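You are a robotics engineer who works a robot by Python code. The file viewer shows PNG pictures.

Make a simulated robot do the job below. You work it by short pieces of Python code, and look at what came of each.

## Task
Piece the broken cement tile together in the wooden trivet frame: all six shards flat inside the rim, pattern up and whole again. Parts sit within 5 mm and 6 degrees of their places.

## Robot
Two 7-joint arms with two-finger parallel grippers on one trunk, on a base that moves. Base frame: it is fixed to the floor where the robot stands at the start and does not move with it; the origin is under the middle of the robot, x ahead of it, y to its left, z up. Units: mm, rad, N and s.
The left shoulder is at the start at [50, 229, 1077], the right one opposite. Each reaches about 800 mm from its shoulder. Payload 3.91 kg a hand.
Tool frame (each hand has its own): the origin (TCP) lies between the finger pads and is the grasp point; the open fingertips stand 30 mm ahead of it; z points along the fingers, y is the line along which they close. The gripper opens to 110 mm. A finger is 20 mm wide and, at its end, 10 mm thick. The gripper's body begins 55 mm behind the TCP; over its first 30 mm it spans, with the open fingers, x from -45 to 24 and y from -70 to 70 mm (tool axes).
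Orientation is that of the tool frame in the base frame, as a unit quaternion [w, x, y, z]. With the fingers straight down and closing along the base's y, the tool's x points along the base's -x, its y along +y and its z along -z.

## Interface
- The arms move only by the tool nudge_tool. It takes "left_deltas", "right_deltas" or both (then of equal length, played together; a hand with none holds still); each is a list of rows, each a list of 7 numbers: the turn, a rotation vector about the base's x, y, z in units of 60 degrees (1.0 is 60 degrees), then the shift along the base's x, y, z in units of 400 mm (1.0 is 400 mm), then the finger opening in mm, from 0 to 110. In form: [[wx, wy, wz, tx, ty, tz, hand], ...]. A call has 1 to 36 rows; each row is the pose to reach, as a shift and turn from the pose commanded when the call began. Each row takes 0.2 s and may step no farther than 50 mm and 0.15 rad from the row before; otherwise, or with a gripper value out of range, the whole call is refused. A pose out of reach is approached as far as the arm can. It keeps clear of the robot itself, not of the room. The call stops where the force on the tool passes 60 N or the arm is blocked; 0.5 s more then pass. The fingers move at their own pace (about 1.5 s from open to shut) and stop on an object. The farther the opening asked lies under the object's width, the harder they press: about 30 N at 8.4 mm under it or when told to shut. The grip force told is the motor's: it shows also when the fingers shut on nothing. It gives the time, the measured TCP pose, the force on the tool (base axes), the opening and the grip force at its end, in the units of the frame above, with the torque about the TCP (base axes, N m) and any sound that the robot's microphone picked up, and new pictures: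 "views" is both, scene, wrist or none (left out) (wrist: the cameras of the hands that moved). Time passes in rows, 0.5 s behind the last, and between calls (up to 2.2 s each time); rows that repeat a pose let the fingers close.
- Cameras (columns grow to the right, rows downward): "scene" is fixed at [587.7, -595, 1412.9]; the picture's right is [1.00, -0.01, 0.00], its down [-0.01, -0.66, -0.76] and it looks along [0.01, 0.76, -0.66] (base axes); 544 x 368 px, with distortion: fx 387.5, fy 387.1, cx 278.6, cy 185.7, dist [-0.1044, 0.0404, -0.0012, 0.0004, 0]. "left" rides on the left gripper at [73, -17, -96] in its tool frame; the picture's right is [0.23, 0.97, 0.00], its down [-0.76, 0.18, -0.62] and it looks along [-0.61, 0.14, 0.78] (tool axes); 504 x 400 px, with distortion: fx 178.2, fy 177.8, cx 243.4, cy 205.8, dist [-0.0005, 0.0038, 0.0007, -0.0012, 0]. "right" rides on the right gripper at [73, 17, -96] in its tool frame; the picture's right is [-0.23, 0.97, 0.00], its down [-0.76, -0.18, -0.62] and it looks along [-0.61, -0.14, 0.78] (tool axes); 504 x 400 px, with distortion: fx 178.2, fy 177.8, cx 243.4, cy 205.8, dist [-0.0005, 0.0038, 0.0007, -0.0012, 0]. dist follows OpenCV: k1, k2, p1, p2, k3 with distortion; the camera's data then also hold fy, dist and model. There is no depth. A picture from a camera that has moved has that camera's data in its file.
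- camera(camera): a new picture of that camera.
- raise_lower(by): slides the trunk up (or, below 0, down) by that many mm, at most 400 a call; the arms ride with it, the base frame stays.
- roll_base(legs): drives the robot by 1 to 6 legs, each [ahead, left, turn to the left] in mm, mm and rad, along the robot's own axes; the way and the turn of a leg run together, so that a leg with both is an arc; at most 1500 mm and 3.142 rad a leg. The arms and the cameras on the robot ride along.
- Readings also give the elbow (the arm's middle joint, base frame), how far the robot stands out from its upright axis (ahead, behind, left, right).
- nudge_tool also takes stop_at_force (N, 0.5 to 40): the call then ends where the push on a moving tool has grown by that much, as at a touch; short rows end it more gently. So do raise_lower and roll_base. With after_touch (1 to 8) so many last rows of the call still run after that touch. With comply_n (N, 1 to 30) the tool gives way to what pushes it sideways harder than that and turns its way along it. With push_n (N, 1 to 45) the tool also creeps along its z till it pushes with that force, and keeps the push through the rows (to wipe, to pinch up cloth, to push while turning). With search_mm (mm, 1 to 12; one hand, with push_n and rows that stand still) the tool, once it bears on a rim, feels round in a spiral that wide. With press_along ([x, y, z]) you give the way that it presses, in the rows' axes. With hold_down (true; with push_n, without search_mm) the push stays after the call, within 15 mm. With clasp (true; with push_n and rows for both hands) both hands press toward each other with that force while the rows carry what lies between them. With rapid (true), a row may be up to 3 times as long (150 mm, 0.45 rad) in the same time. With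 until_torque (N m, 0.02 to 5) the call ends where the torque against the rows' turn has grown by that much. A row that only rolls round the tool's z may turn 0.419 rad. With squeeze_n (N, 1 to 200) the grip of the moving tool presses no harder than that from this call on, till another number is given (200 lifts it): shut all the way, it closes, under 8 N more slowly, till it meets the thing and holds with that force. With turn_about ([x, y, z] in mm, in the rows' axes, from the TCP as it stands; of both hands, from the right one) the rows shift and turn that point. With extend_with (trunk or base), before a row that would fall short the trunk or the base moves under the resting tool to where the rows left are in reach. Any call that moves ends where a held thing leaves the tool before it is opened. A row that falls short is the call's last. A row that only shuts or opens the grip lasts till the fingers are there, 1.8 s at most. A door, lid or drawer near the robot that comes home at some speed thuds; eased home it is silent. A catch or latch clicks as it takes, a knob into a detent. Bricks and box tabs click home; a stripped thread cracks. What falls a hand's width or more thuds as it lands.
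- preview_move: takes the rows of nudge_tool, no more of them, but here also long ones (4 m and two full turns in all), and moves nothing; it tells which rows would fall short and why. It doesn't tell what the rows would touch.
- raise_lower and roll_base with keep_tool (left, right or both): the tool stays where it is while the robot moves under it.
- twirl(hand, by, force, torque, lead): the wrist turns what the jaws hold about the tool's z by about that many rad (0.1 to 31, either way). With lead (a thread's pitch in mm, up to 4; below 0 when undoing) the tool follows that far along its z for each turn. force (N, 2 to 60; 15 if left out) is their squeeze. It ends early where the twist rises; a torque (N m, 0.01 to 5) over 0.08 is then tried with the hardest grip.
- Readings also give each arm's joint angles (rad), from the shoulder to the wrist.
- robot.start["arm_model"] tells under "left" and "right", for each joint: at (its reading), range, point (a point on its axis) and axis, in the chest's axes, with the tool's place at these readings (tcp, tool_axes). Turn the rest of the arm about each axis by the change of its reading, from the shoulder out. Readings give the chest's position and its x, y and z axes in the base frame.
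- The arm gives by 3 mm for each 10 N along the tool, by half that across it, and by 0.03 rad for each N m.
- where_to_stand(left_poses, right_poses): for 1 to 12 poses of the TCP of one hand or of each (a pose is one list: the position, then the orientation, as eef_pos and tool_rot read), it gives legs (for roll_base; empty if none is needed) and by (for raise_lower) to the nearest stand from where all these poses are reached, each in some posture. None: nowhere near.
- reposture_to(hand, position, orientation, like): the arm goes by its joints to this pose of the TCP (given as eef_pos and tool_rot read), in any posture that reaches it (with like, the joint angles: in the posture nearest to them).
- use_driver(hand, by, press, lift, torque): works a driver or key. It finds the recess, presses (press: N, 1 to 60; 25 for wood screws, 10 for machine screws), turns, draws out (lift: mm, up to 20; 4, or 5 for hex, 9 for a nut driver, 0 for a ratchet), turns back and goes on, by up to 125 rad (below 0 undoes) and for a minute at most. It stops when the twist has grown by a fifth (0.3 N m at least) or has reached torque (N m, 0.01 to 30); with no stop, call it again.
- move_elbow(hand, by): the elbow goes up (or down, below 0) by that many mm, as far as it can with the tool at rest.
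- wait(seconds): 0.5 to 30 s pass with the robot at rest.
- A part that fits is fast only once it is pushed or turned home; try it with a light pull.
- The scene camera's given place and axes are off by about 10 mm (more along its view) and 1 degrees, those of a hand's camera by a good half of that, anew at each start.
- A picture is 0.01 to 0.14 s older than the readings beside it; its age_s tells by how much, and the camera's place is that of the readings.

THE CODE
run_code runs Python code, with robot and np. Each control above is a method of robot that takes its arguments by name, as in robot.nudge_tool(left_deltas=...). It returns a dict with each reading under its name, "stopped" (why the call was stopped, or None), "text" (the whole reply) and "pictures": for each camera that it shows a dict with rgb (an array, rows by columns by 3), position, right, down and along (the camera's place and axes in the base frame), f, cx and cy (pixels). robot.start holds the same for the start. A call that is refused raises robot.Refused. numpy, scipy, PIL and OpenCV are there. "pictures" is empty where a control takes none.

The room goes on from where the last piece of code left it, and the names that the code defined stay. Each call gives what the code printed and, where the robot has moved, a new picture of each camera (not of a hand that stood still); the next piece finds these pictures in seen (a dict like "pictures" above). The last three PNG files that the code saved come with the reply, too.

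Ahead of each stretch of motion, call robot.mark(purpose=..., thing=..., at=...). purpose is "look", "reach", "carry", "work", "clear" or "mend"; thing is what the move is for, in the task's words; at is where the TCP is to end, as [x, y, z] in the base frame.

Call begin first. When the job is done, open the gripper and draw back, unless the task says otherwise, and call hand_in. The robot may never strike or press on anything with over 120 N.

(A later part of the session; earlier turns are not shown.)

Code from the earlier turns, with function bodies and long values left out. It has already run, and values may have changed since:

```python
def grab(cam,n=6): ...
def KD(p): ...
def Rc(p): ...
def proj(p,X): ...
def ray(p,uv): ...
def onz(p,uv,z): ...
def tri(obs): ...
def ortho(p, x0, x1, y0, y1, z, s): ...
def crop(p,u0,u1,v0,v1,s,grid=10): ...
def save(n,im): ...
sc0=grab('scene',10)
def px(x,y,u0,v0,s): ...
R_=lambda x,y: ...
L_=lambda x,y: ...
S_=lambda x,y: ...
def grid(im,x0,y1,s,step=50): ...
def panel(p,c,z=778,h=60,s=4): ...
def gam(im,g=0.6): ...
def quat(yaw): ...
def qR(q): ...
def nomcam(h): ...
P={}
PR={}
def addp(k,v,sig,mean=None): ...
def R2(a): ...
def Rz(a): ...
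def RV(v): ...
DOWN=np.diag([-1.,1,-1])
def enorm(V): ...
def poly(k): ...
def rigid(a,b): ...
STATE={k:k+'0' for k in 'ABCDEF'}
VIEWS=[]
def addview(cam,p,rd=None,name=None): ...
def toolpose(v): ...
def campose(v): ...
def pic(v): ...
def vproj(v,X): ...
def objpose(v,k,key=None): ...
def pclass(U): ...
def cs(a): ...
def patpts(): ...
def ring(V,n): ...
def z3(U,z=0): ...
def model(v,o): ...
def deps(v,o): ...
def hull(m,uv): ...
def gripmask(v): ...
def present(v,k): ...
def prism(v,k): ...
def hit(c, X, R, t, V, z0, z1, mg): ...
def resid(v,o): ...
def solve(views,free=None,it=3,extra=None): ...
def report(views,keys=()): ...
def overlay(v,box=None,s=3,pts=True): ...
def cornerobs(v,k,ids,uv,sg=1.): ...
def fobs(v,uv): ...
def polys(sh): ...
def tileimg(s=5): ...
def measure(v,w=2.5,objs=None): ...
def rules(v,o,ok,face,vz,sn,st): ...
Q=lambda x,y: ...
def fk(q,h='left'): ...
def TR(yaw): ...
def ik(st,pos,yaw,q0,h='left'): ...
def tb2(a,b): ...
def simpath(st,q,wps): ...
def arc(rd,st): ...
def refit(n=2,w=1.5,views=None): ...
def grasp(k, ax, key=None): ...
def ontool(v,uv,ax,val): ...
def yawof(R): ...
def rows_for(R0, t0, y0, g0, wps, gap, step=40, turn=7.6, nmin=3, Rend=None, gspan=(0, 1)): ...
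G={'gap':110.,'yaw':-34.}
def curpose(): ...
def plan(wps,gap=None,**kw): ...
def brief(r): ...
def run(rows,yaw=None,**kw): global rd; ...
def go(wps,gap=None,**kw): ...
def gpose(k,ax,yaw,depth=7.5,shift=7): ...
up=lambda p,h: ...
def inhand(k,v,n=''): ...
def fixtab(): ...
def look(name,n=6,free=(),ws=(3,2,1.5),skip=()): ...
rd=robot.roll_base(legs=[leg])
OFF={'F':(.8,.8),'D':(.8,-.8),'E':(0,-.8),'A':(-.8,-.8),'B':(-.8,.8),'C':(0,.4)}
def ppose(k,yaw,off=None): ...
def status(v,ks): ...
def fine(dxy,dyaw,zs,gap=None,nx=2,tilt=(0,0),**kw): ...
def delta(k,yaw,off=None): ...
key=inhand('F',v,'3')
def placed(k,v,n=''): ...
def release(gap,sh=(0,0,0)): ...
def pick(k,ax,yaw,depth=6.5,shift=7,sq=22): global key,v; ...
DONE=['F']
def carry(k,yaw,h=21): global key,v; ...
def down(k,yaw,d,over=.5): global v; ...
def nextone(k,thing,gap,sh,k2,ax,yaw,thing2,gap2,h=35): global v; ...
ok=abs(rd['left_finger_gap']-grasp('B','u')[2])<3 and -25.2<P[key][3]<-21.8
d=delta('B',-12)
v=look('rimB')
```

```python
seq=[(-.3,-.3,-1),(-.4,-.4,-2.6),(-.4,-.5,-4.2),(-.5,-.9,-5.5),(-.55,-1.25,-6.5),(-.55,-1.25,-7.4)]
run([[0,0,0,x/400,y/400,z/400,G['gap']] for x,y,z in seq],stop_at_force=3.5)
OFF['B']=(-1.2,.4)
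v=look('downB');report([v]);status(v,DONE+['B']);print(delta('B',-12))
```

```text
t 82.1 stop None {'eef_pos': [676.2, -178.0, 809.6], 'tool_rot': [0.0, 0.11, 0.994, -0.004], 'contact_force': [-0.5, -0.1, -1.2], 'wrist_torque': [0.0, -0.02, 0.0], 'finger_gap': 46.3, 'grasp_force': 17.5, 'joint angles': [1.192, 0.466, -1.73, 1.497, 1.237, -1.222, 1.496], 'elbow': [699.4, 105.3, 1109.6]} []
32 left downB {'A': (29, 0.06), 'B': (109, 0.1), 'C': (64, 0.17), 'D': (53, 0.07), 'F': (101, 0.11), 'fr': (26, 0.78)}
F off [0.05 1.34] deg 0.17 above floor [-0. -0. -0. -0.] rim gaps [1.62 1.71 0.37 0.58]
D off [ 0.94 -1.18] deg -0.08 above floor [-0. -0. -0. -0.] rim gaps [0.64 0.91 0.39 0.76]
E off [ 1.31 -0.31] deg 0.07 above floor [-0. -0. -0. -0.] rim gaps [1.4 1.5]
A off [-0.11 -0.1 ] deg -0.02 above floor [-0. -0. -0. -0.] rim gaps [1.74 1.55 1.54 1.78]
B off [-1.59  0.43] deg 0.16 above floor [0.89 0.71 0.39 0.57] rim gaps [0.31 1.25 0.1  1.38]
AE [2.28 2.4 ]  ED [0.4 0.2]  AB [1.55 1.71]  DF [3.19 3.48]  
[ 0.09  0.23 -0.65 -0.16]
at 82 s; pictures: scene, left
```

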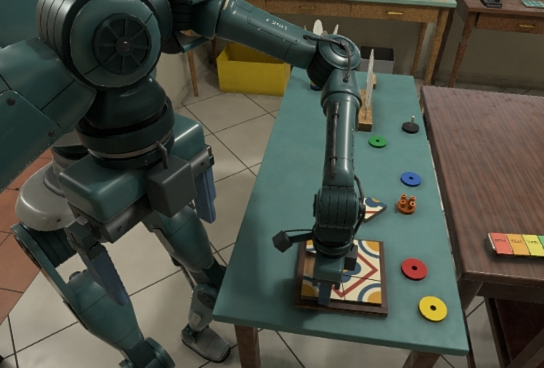

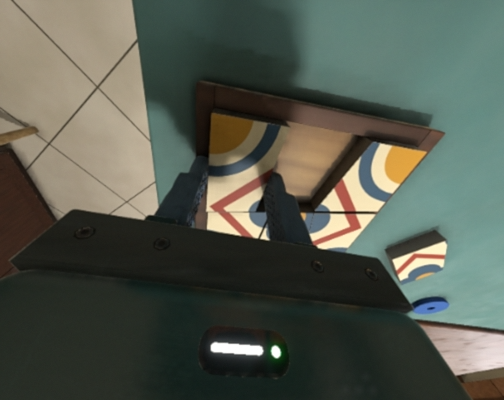

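```python
R,t,y=curpose();here=np.r_[t,y]
robot.mark(purpose='clear',thing='last corner shard',at=up(here,50)[:3].tolist())
release(59,(0,0,-.5));placed('B',v);DONE.append('B')
g=gpose('C','u',34,4,5);print(g,grasp('C','u'))
robot.mark(purpose='reach',thing='last middle shard',at=g[:3].tolist())
go([up(here,45),up(here,65)+(g-here)*.1,up(g,85),up(g,25)],73,gspan=(.2,.7))
v=look('aboveC',free=['C0','Bp']);refit(2,views=VIEWS[-2:]);report([v],['z','shape','C0']);status(v,DONE);print(curpose()[1:],gpose('C','u',34,4,5));save('a.png',overlay(v))
```

```text
t 83.0 stop None {'eef_pos': [676.1, -178.7, 809.0], 'tool_rot': [0.001, 0.109, 0.994, -0.001], 'contact_force': [0.5, -0.3, -0.1], 'mean force': [-0.12, 0.11, -0.3], 'wrist_torque': [0.02, 0.01, 0.0], 'finger_gap': 59.1, 'grasp_force': 0.1, 'joint angles': [1.192, 0.463, -1.73, 1.491, 1.239, -1.225, 1.496], 'elbow': [694.6, 101.6, 1105.7]} []
[805.98  50.39 800.91  33.73] (array([ 2.  , -0.11]), np.float64(-99.08265902470224), np.float64(50.5388422386336), array([-0.16, -0.99]))
12 rows
t 85.8 stop None {'eef_pos': [807.7, 51.1, 826.0], 'tool_rot': [-0.002, -0.288, 0.958, 0.0], 'contact_force': [0.3, -0.8, 0.5], 'wrist_torque': [0.02, 0.01, -0.02], 'finger_gap': 71.2, 'grasp_force': 0.0, 'joint angles': [1.15, 1.094, -1.651, 1.593, 1.354, -1.124, 1.738], 'elbow': [680.5, 288.7, 1149.8]} []
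33 left aboveC {'C': (122, 0.08), 'fr': (18, 0.38), 'fing': (52, 0.23)}
z [759.3807, 15.5284, 9.9973, 14.9939] +- [0.185, 0.053, 0.066, 0.075]
shape [74.134, -24.6628, 36.7435, -22.7355, 32.8042, -6.9785, 18.73, -18.6759, 18.8146, -30.6473, 19.0063, 0.8155] +- [0.057, 0.119, 0.144, 0.12, 0.12, 0.101, 0.091, 0.125, 0.145, 0.162, 0.124, 0.066]
C0 [803.0857, 46.1677, 2.3182] +- [0.161, 0.155, 0.001]
F off [0.06 1.36] deg 0.17 above floor [0. 0. 0. 0.] rim gaps [1.6  1.68 0.35 0.54]
D off [ 0.94 -1.15] deg -0.09 above floor [0. 0. 0. 0.] rim gaps [0.63 0.9  0.39 0.73]
E off [ 1.3  -0.29] deg 0.06 above floor [0. 0. 0. 0.] rim gaps [1.4 1.5]
A off [-0.09 -0.1 ] deg 0.03 above floor [0. 0. 0. 0.] rim gaps [1.77 1.52 1.55 1.78]
B off [-1.61  0.44] deg 0.16 above floor [0. 0. 0. 0.] rim gaps [0.31 1.22 0.06 1.36]
AE [2.29 2.34]  ED [0.41 0.2 ]  AB [1.58 1.73]  DF [3.19 3.48]  
(array([807.77,  50.63, 825.96]), np.float64(33.39611615372869)) [805.97  50.45 800.91  33.73]
at 86 s; pictures: scene, left, a.png
```

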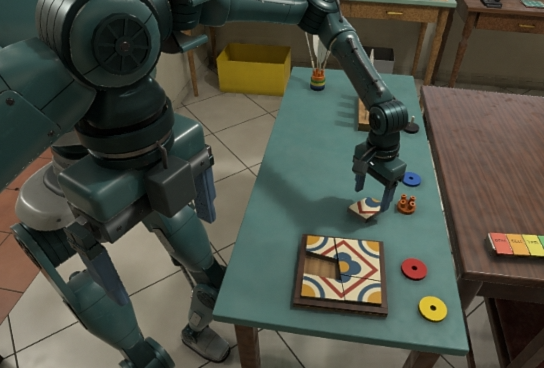

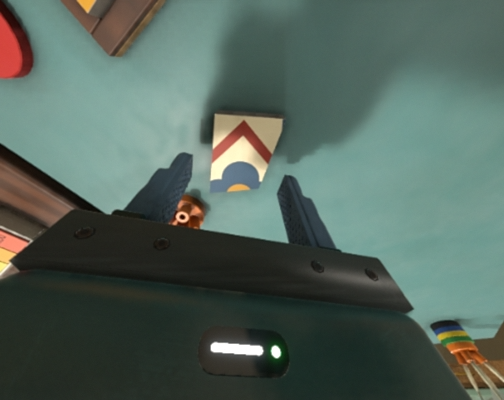

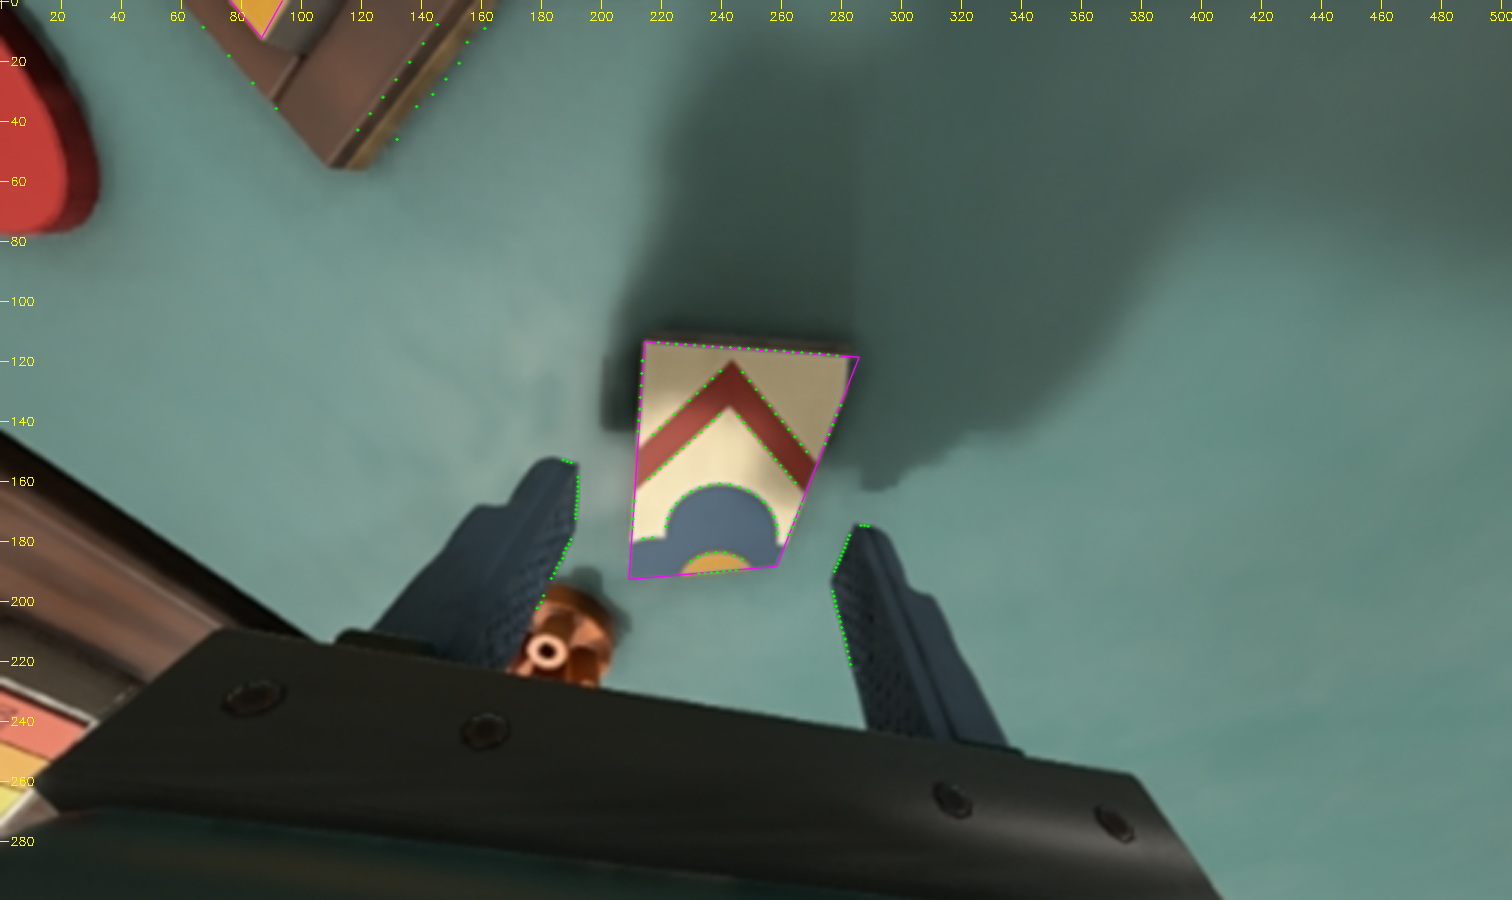

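```python
gC=pick('C','u',34,depth=4,shift=6)
save('a.png',gam(overlay(v,(140,340,90,250),6),.8))
```

```text
t 88.4 stop None {'eef_pos': [807.2, 50.8, 799.3], 'tool_rot': [0.003, -0.292, 0.957, 0.002], 'contact_force': [0.5, 0.8, 0.3], 'wrist_torque': [0.02, 0.0, 0.0], 'finger_gap': 50.3, 'grasp_force': 17.4, 'joint angles': [1.136, 1.056, -1.709, 1.543, 1.34, -1.058, 1.758], 'elbow': [682.3, 280.5, 1140.6]} []
34 left gripC {'C': (113, 0.11), 'fr': (13, 0.38)}
C0 [803.0857, 46.1677, 2.3182] +- [0.161, 0.155, 0.001]
C1 [803.275, 46.4304, 2.3177] +- [0.228, 0.166, 0.002]
Chl [-5.4225, -1.8833, 1.727, -24.7354, 0.0, 0.0] +- 0
at 88 s; pictures: scene, left, a.png
```

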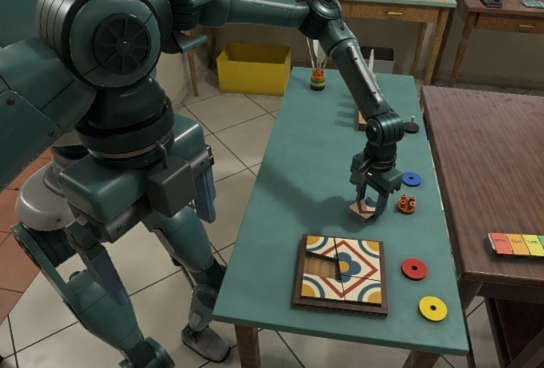

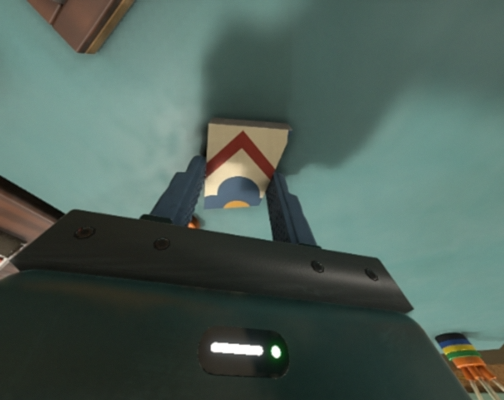

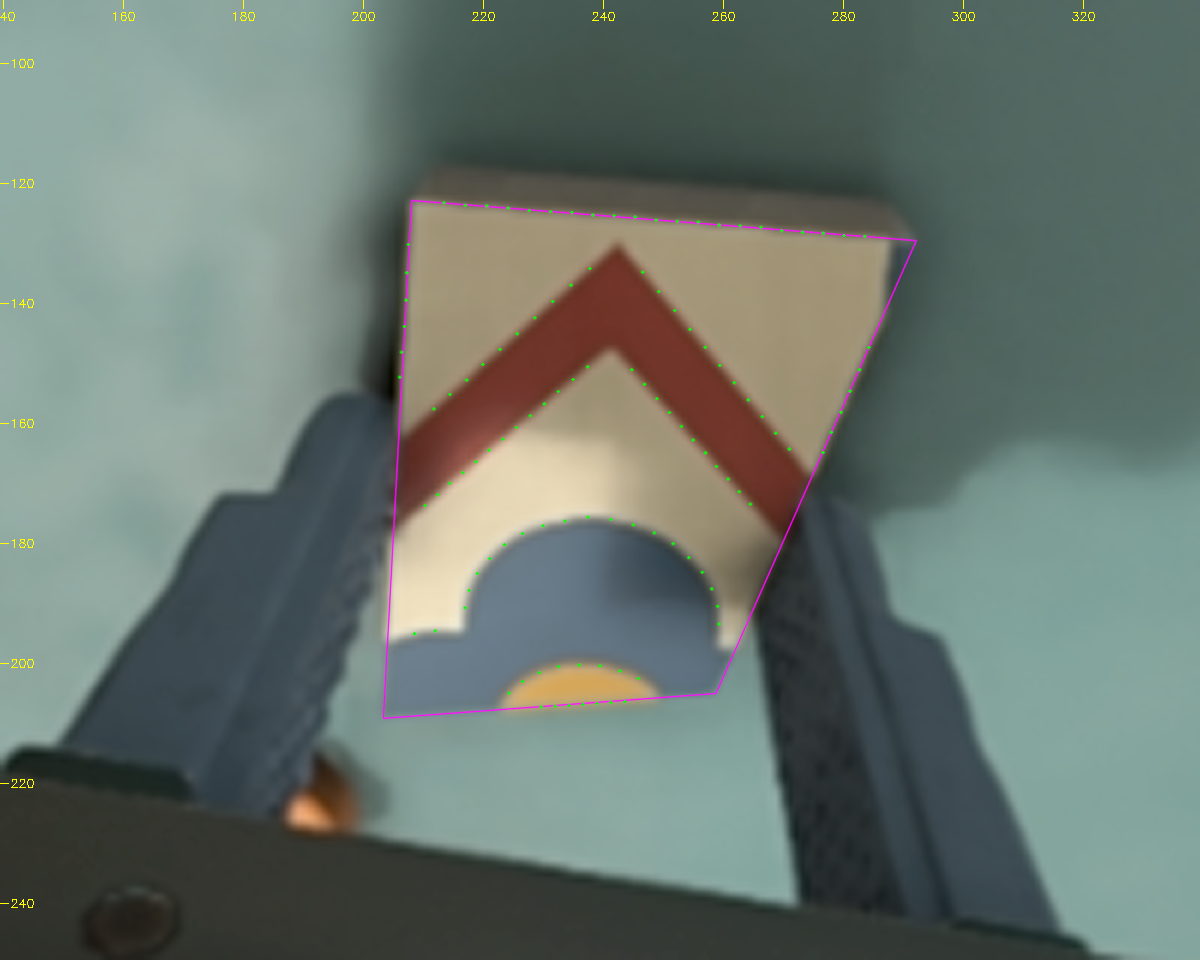

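```python
R,t=toolpose(v);n=(R@DOWN).T@[0,0,1.];P[key][4:]=PR[key][0][4:]=[-n[1],n[0]];print(P[key].round(4).tolist())
OFF['C']=(-.8,.3)
robot.mark(purpose='carry',thing='last middle shard',at=up(ppose('C',-19),7)[:3].tolist())
carry('C',-19,h=20)
```

```text
[-5.4225, -1.8833, 1.727, -24.7354, -0.0017, 0.0061]
[ 680.5  -127.87  809.64  -18.32]
12 rows
t 91.3 stop None {'eef_pos': [680.3, -127.5, 829.8], 'tool_rot': [0.001, 0.159, 0.987, -0.001], 'contact_force': [0.6, -0.3, -1.8], 'wrist_torque': [0.0, 0.02, 0.02], 'finger_gap': 50.3, 'grasp_force': 17.8, 'joint angles': [1.225, 0.635, -1.747, 1.689, 1.23, -1.234, 1.421], 'elbow': [709.6, 153.5, 1125.2]} []
35 left hoverC {'A': (12, 0.03), 'B': (66, 0.09), 'C': (100, 0.11), 'D': (7, 0.06), 'E': (20, 0.06), 'F': (75, 0.07), 'fr': (48, 0.13)}
z [759.4325, 15.5259, 9.9872, 14.9881] +- [0.178, 0.052, 0.065, 0.074]
fs [75.7483, 87.3341] +- [0.052, 0.059]
shape [74.1438, -24.669, 36.754, -22.7505, 32.7839, -6.9693, 18.732, -18.6808, 18.8218, -30.6577, 19.0085, 0.8279] +- [0.056, 0.118, 0.144, 0.119, 0.118, 0.1, 0.091, 0.125, 0.145, 0.161, 0.124, 0.066]
Chl [-5.4092, -1.8436, 1.7261, -24.7406, -0.0008, 0.005] +- [0.105, 0.047, 0.002, 0.202, 0.009, 0.005]
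F off [0.06 1.36] deg 0.16 above floor [-0. -0. -0. -0.] rim gaps [1.6  1.68 0.38 0.52]
D off [ 0.93 -1.15] deg -0.08 above floor [-0. -0. -0. -0.] rim gaps [0.63 0.9  0.39 0.73]
E off [ 1.3  -0.29] deg 0.06 above floor [-0. -0. -0. -0.] rim gaps [1.39 1.49]
A off [-0.06 -0.09] deg 0.04 above floor [-0. -0. -0. -0.] rim gaps [1.8  1.52 1.57 1.79]
B off [-1.42  0.27] deg 0.23 above floor [-0. -0. -0. -0.] rim gaps [0.58 1.38 0.22 1.57]
C off [-1.27  0.57] deg 0.00 above floor [19.11 19.06 19.36 19.47] rim gaps [1.14 1.19]
AE [2.27 2.3 ]  ED [0.41 0.21]  BC [1.23 0.94]  CF [1.81 2.01]  AB [1.35 1.55]  CE [2.02 1.98]  DF [3.19 3.48]  
[  0.33   0.37 -19.26  -0.  ]
at 91 s; pictures: scene, left, a.png
```

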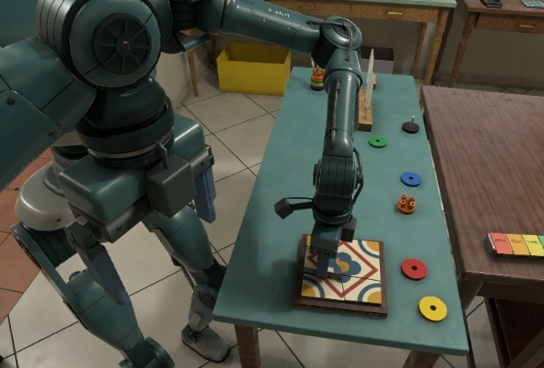

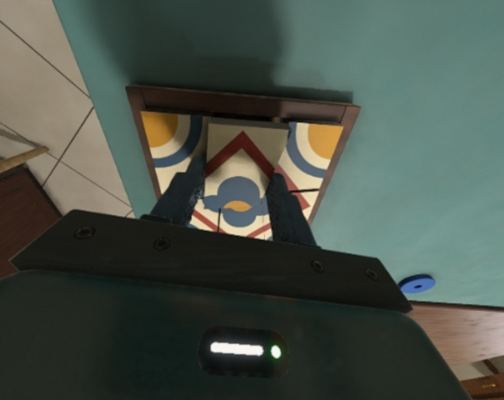

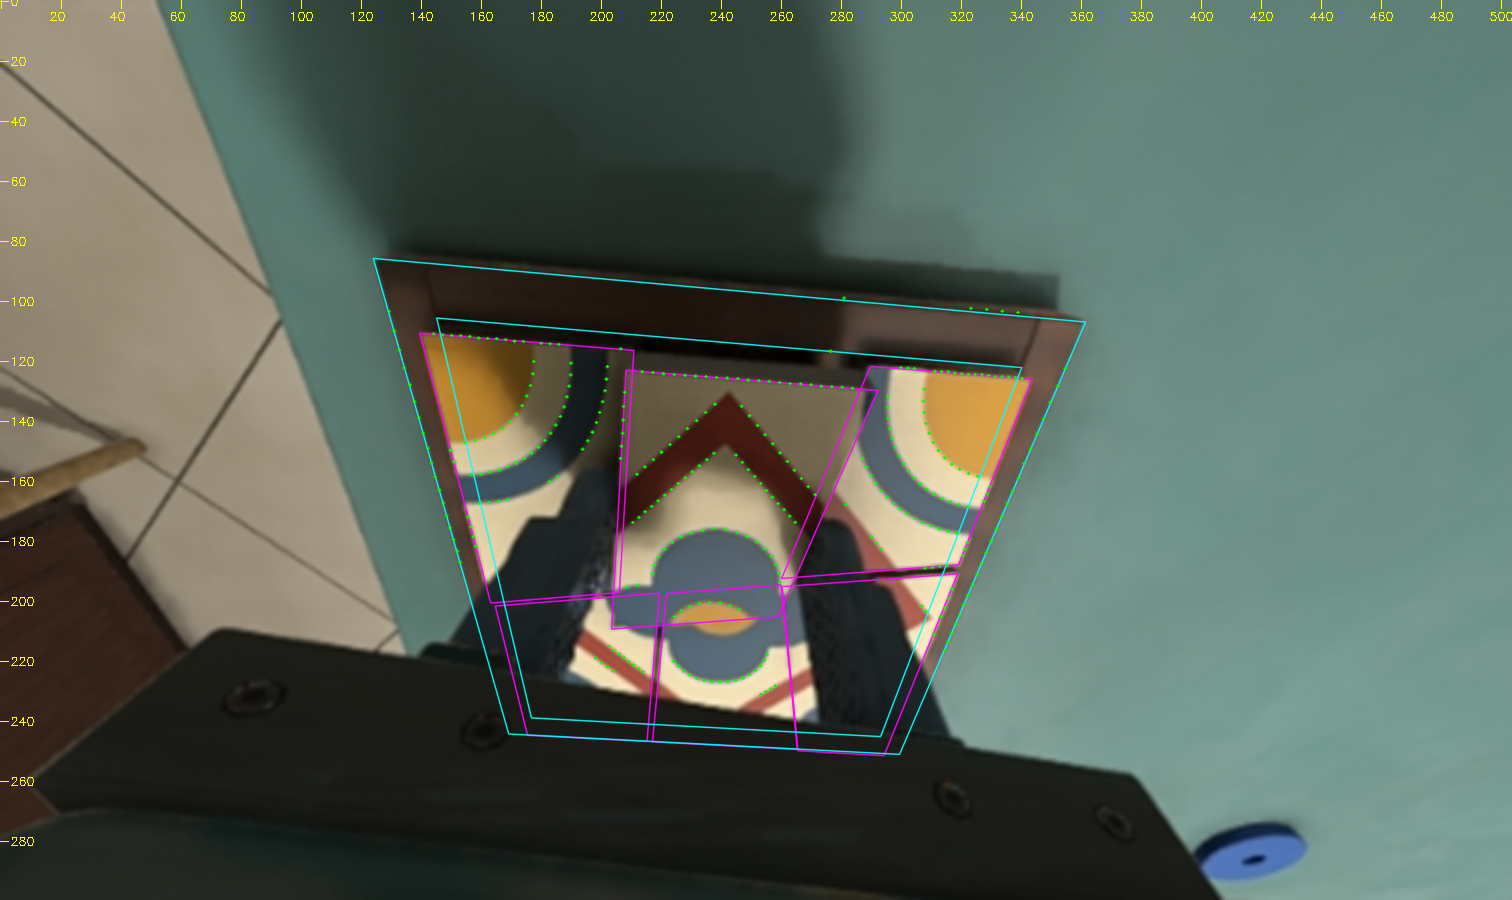

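```python
fine((0,.15),0,[-1,-2.6,-4.4,-6.3,-8.1,-9.7,-11.0],stop_at_force=3)
key=inhand('C',v,'2');PR[key][1][3]=.3
v=look('inC',free=[key]);report([v],[key]);status(v,DONE+['C']);print(delta('C',-19));save('a.png',gam(crop(v['p'],110,380,80,260,5,20),.7))
```

```text
t 93.0 stop None {'eef_pos': [679.3, -127.6, 819.7], 'tool_rot': [0.001, 0.159, 0.987, -0.001], 'contact_force': [0.8, 0.3, -2.0], 'wrist_torque': [-0.01, 0.01, -0.02], 'finger_gap': 50.3, 'grasp_force': 17.7, 'joint angles': [1.208, 0.628, -1.751, 1.67, 1.218, -1.218, 1.415], 'elbow': [708.1, 153.9, 1120.2]} []
36 left inC {'A': (8, 0.03), 'B': (65, 0.1), 'C': (101, 0.1), 'D': (6, 0.13), 'E': (16, 0.05), 'F': (77, 0.07), 'fr': (64, 0.16)}
Chl2 [-5.3742, -1.8446, 1.7259, -24.8309, -0.0014, 0.0014] +- [0.088, 0.039, 0.002, 0.207, 0.009, 0.005]
F off [0.06 1.36] deg 0.16 above floor [-0. -0. -0. -0.] rim gaps [1.6  1.68 0.38 0.52]
D off [ 0.93 -1.15] deg -0.08 above floor [-0. -0. -0. -0.] rim gaps [0.63 0.9  0.39 0.73]
E off [ 1.3  -0.29] deg 0.06 above floor [-0. -0. -0. -0.] rim gaps [1.39 1.49]
A off [-0.06 -0.09] deg 0.04 above floor [-0. -0. -0. -0.] rim gaps [1.8  1.52 1.57 1.79]
B off [-1.42  0.27] deg 0.23 above floor [-0. -0. -0. -0.] rim gaps [0.58 1.38 0.22 1.57]
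C off [-0.75  0.33] deg 0.03 above floor [9.45 9.31 9.4  9.58] rim gaps [1.37 1.44]
AE [2.27 2.3 ]  ED [0.41 0.21]  BC [1.77 1.51]  CF [1.27 1.44]  AB [1.35 1.55]  CE [1.7  1.65]  DF [3.19 3.48]  
[-0.   -0.11 -9.44 -0.03]
at 93 s; pictures: scene, left, a.png
```

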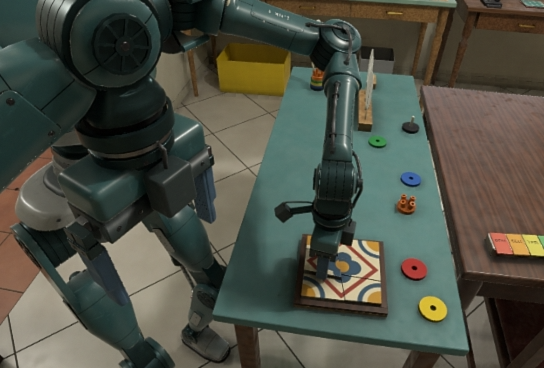

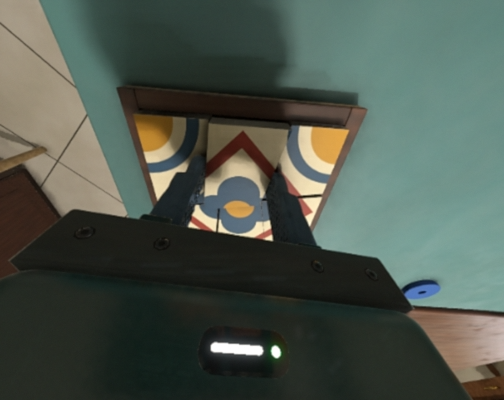

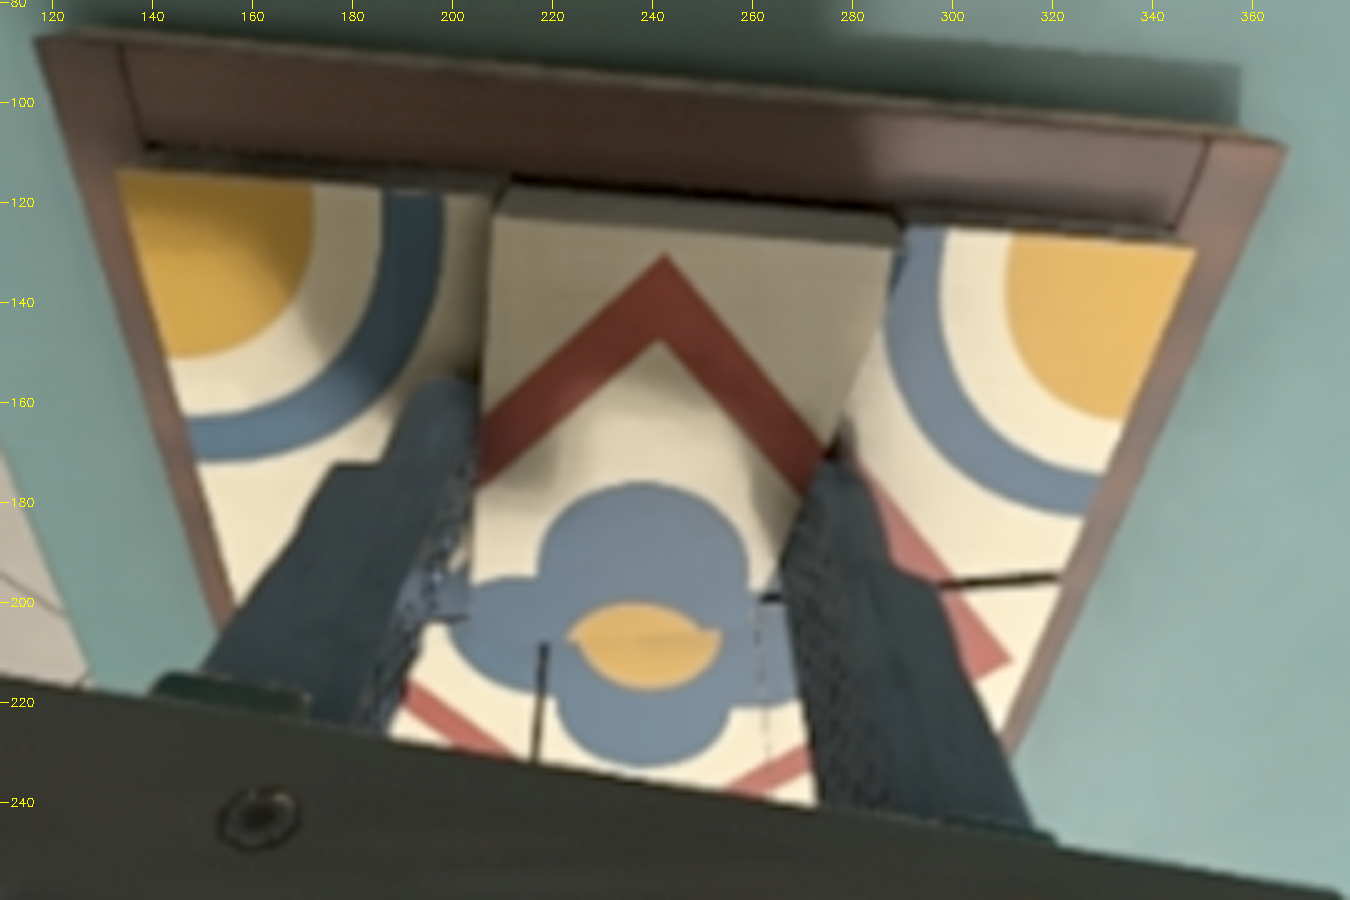

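```python
fine((0,0),0,[-.8,-1.5,-2.0],stop_at_force=3)
v=look('lowC');status(v,DONE+['C'])
R,t,y=curpose();here=np.r_[t,y]
if np.linalg.norm(delta('C',-19)[:2])<1.0:
    robot.mark(purpose='clear',thing='last middle shard',at=up(here,120)[:3].tolist())
    release(58)
    Ro,to=objpose(v,'C');addp('Cp',[to[0],to[1],np.arctan2(Ro[1,0],Ro[0,0]),0,0,0],[3,3,.1,5,.1,.1]);STATE['C']='Cp'
    v=look('relC',free=['Cp'],skip=['fing']);report([v],['Cp']);status(v,'ABCDEF');save('a.png',gam(crop(v['p'],110,380,80,260,5,20),.7))
```

```text
t 93.7 stop None {'eef_pos': [679.8, -127.1, 818.4], 'tool_rot': [0.0, 0.159, 0.987, -0.001], 'contact_force': [-0.3, -0.5, -1.1], 'wrist_torque': [-0.01, -0.01, -0.01], 'finger_gap': 50.3, 'grasp_force': 17.4, 'joint angles': [1.204, 0.627, -1.752, 1.667, 1.216, -1.216, 1.415], 'elbow': [708.0, 149.6, 1119.1]} []
F off [0.06 1.36] deg 0.16 above floor [-0. -0. -0. -0.] rim gaps [1.6  1.68 0.38 0.52]
D off [ 0.93 -1.15] deg -0.08 above floor [-0. -0. -0. -0.] rim gaps [0.63 0.9  0.39 0.73]
E off [ 1.3  -0.29] deg 0.06 above floor [-0. -0. -0. -0.] rim gaps [1.39 1.49]
A off [-0.06 -0.09] deg 0.04 above floor [-0. -0. -0. -0.] rim gaps [1.8  1.52 1.57 1.79]
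B off [-1.42  0.27] deg 0.23 above floor [-0. -0. -0. -0.] rim gaps [0.58 1.38 0.22 1.57]
C off [-0.8   0.69] deg 0.00 above floor [7.77 7.62 7.75 7.95] rim gaps [1.02 1.07]
AE [2.27 2.3 ]  ED [0.41 0.21]  BC [1.69 1.4 ]  CF [1.38 1.57]  AB [1.35 1.55]  CE [2.06 2.02]  DF [3.19 3.48]  
t 94.3 stop None {'eef_pos': [679.8, -127.2, 818.5], 'tool_rot': [0.001, 0.159, 0.987, -0.002], 'contact_force': [-0.5, 0.0, 0.0], 'mean force': [0.12, 0.06, -0.71], 'wrist_torque': [0.01, 0.01, -0.02], 'finger_gap': 58.2, 'grasp_force': 0.0, 'joint angles': [1.204, 0.627, -1.752, 1.667, 1.216, -1.215, 1.414], 'elbow': [708.0, 149.6, 1119.1]} []
38 left relC {'A': (13, 0.05), 'B': (60, 0.1), 'C': (97, 0.07), 'D': (6, 0.08), 'E': (19, 0.05), 'F': (76, 0.1), 'fr': (60, 0.19)}
Cp [673.8379, -127.9203, 1.4072, -0.0703, 0.0007, 0.002] +- [0.221, 0.068, 0.003, 0.599, 0.013, 0.011]
A off [-0.06 -0.09] deg 0.04 above floor [-0. -0. -0. -0.] rim gaps [1.8  1.52 1.57 1.79]
B off [-1.42  0.27] deg 0.23 above floor [-0. -0. -0. -0.] rim gaps [0.58 1.38 0.22 1.57]
C off [-0.94  1.22] deg -0.00 above floor [-0.16 -0.13  0.01 -0.01] rim gaps [0.5  0.54]
D off [ 0.93 -1.15] deg -0.08 above floor [-0. -0. -0. -0.] rim gaps [0.63 0.9  0.39 0.73]
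E off [ 1.3  -0.29] deg 0.06 above floor [-0. -0. -0. -0.] rim gaps [1.39 1.49]
F off [0.06 1.36] deg 0.16 above floor [-0. -0. -0. -0.] rim gaps [1.6  1.68 0.38 0.52]
AE [2.27 2.3 ]  ED [0.41 0.21]  BC [1.5  1.21]  CF [1.62 1.82]  AB [1.35 1.55]  CE [2.6  2.56]  DF [3.19 3.48]
at 94 s; pictures: scene, left, a.png
```

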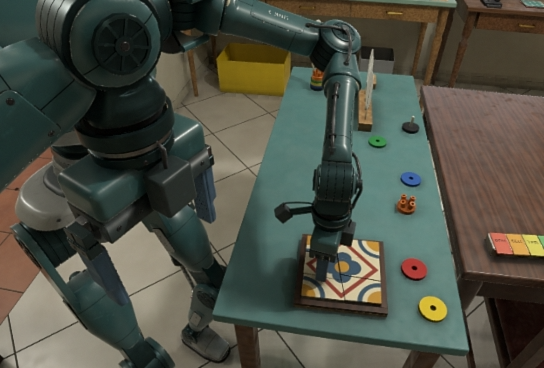

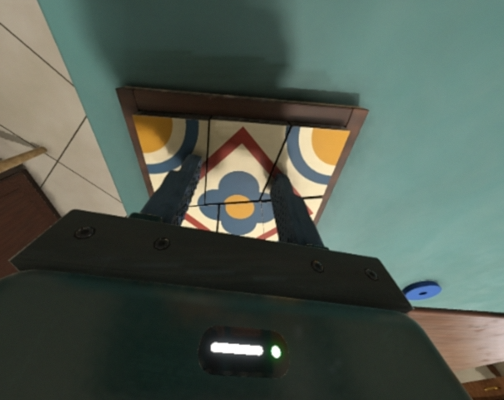

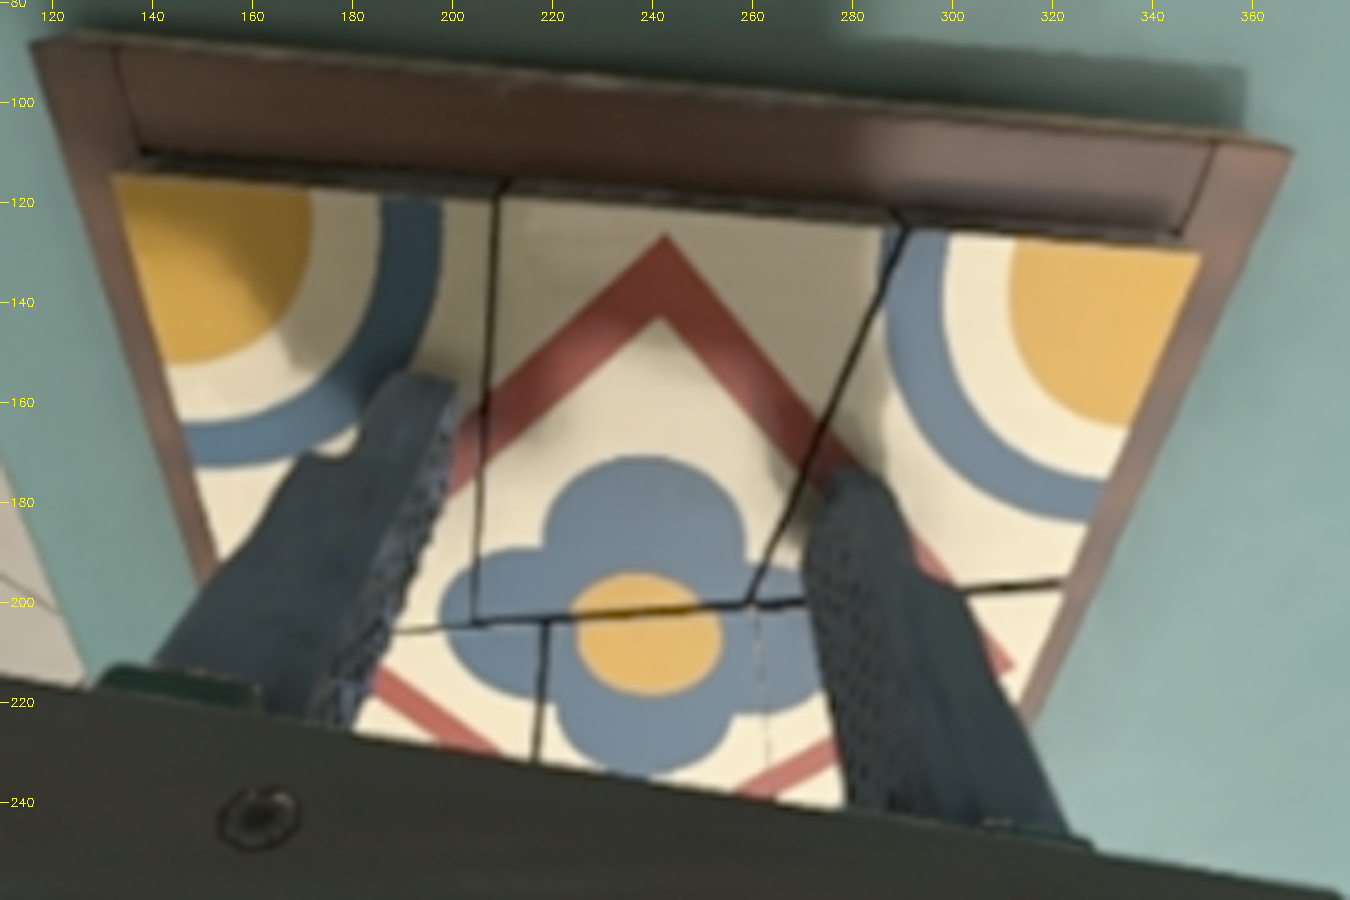

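```python
end=np.array([660,-40,1000,-19.])
robot.mark(purpose='clear',thing='the finished tile',at=end[:3].tolist())
go([up(here,70),end],110,gspan=(.15,.8))
for k in 'ABCDEF':
    q=P[STATE[k]];addp(k+'pf',[*q[:3],0,0,0],[3,3,.1,3,.08,.08]);STATE[k]=k+'pf'
fin=[k+'pf' for k in 'ABCDEF']
v=look('final',skip=['fing']);sc2=grab('scene',10);u=addview('scene',sc2,name='final');u['skip']=['tab']
for w in(2,1.5):
    measure(u,w);measure(v,w);solve([u,v],free=fin+['v%d'%v['id']])
report([u,v]);status(v,'ABCDEF')
f=P['fr1'];save('a.png',np.hstack([ortho(pic(u),f[0]-110,f[0]+110,f[1]-110,f[1]+110,P['z'][:3].sum(),3),ortho(pic(v),f[0]-110,f[0]+110,f[1]-110,f[1]+110,P['z'][:3].sum(),3)]))
save('b.png',np.hstack([crop(sc0,230,480,0,350,3,50),crop(sc2,230,480,0,350,3,50)]))
```

```text
9 rows
t 96.6 stop None {'eef_pos': [660.0, -39.0, 999.3], 'tool_rot': [0.0, 0.163, 0.987, -0.001], 'contact_force': [-0.3, -0.2, -1.1], 'wrist_torque': [-0.01, 0.0, 0.01], 'finger_gap': 110.0, 'grasp_force': 0.0, 'joint angles': [1.513, 1.014, -1.599, 2.194, 1.501, -1.522, 1.456], 'elbow': [704.1, 259.9, 1204.0]} []
40 scene final {'A': (98, 0.05), 'B': (96, 0.06), 'C': (75, 0.06), 'D': (87, 0.06), 'E': (77, 0.07), 'F': (58, 0.05), 'fr': (83, 0.13)}
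39 left final {'A': (62, 0.09), 'B': (74, 0.05), 'C': (82, 0.04), 'D': (98, 0.04), 'E': (84, 0.07), 'F': (87, 0.04), 'fr': (47, 0.21)}
A off [-0.33 -0.06] deg 0.11 above floor [-0.14  0.59  0.64 -0.17] rim gaps [1.58 1.53 1.63 1.49]
B off [-1.67  0.31] deg 0.30 above floor [-0.03  0.39  0.29 -0.22] rim gaps [ 0.39  1.3  -0.08  1.55]
C off [-1.16  1.23] deg -0.00 above floor [-0.02  0.65  0.7  -0.08] rim gaps [0.48 0.52]
D off [ 0.47 -1.12] deg -0.20 above floor [0.7  0.38 0.43 0.9 ] rim gaps [0.69 1.45 0.38 1.09]
E off [ 0.9  -0.19] deg 0.07 above floor [0.44 1.   0.45 0.14] rim gaps [1.48 1.59]
F off [-0.2  1.3] deg 0.30 above floor [0.58 0.8  0.5  0.3 ] rim gaps [1.8  2.01 0.38 0.62]
AE [2.19 2.13]  ED [0.43 0.05]  BC [1.59 1.2 ]  CF [1.54 1.9 ]  AB [1.35 1.55]  CE [2.49 2.46]  DF [2.93 3.47]
at 97 s; pictures: scene, left, a.png, b.png
```

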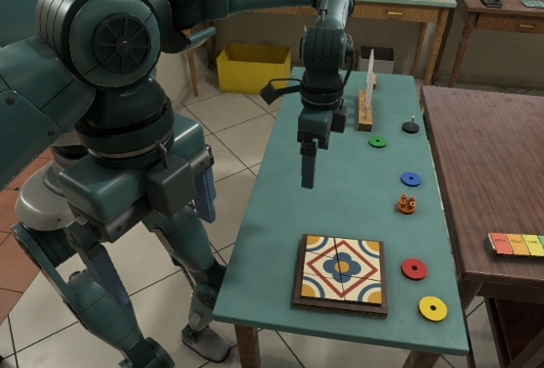

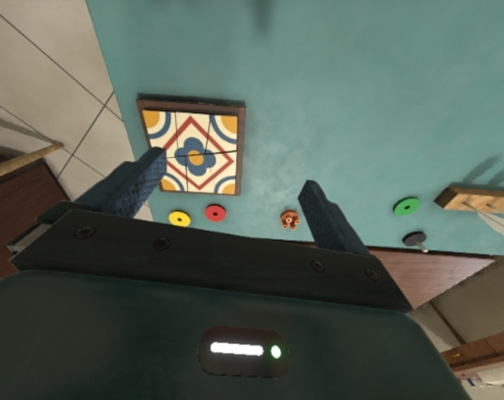

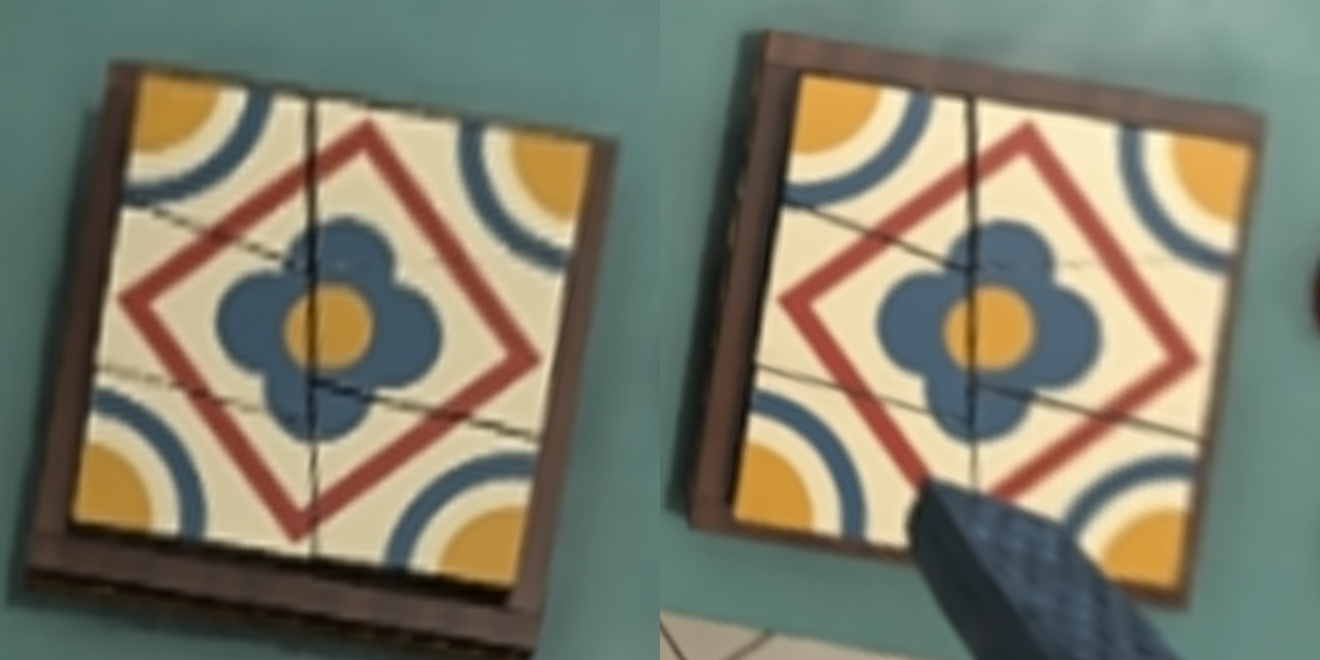

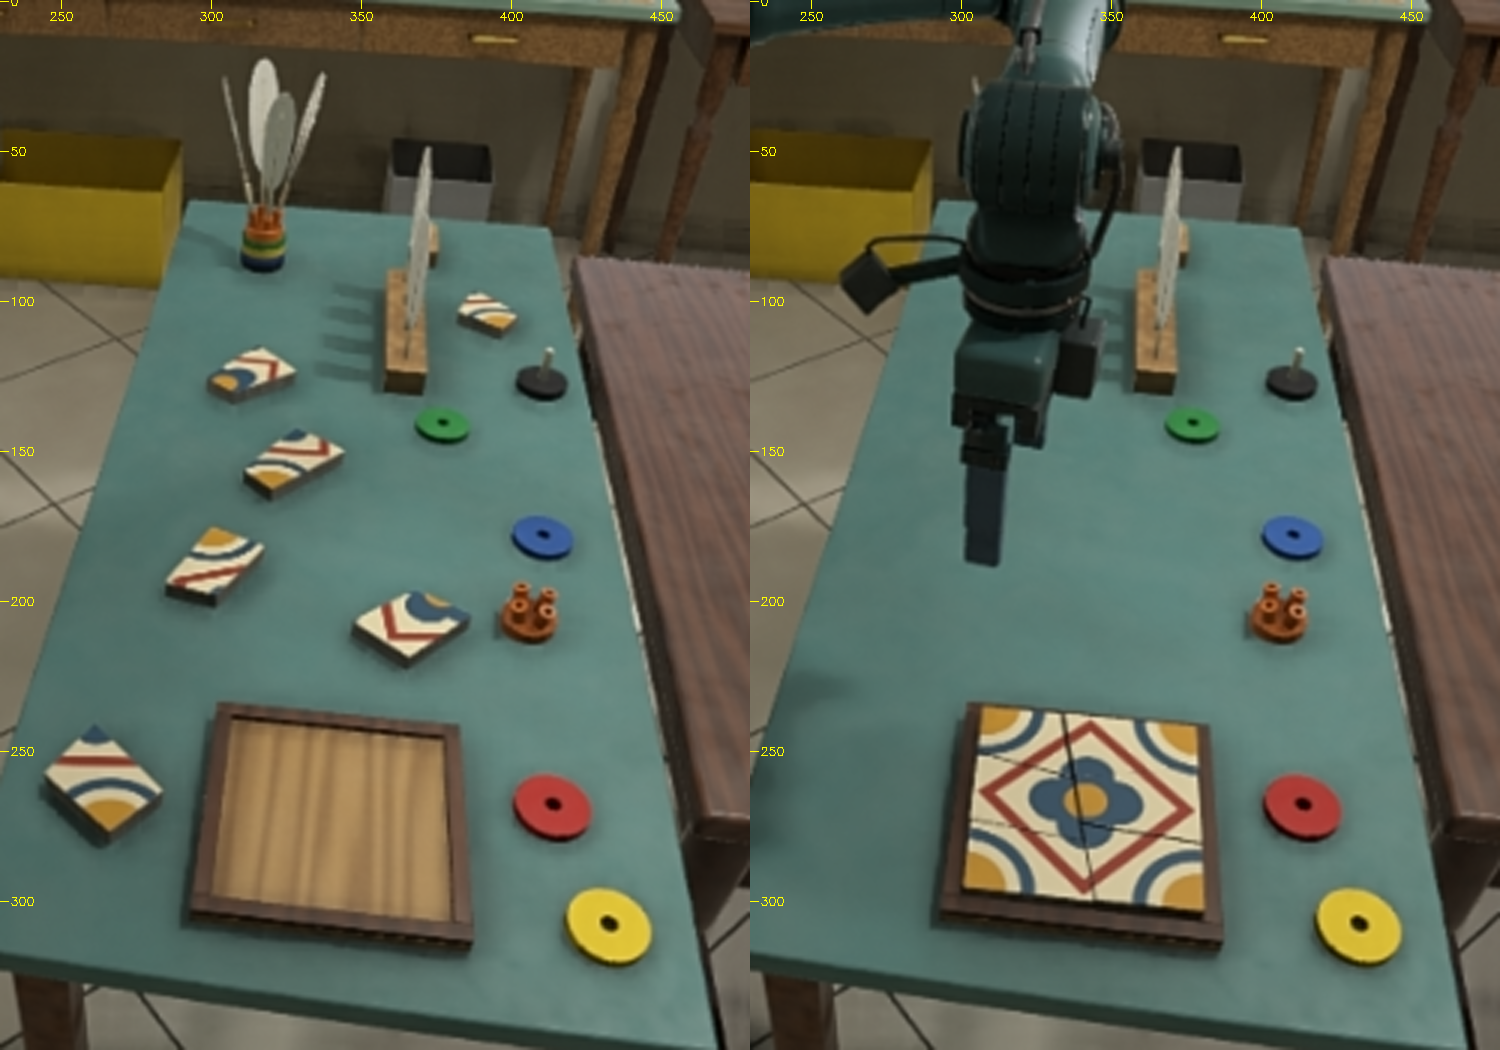

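Request:
hand_in()

```text
Handed in.
```

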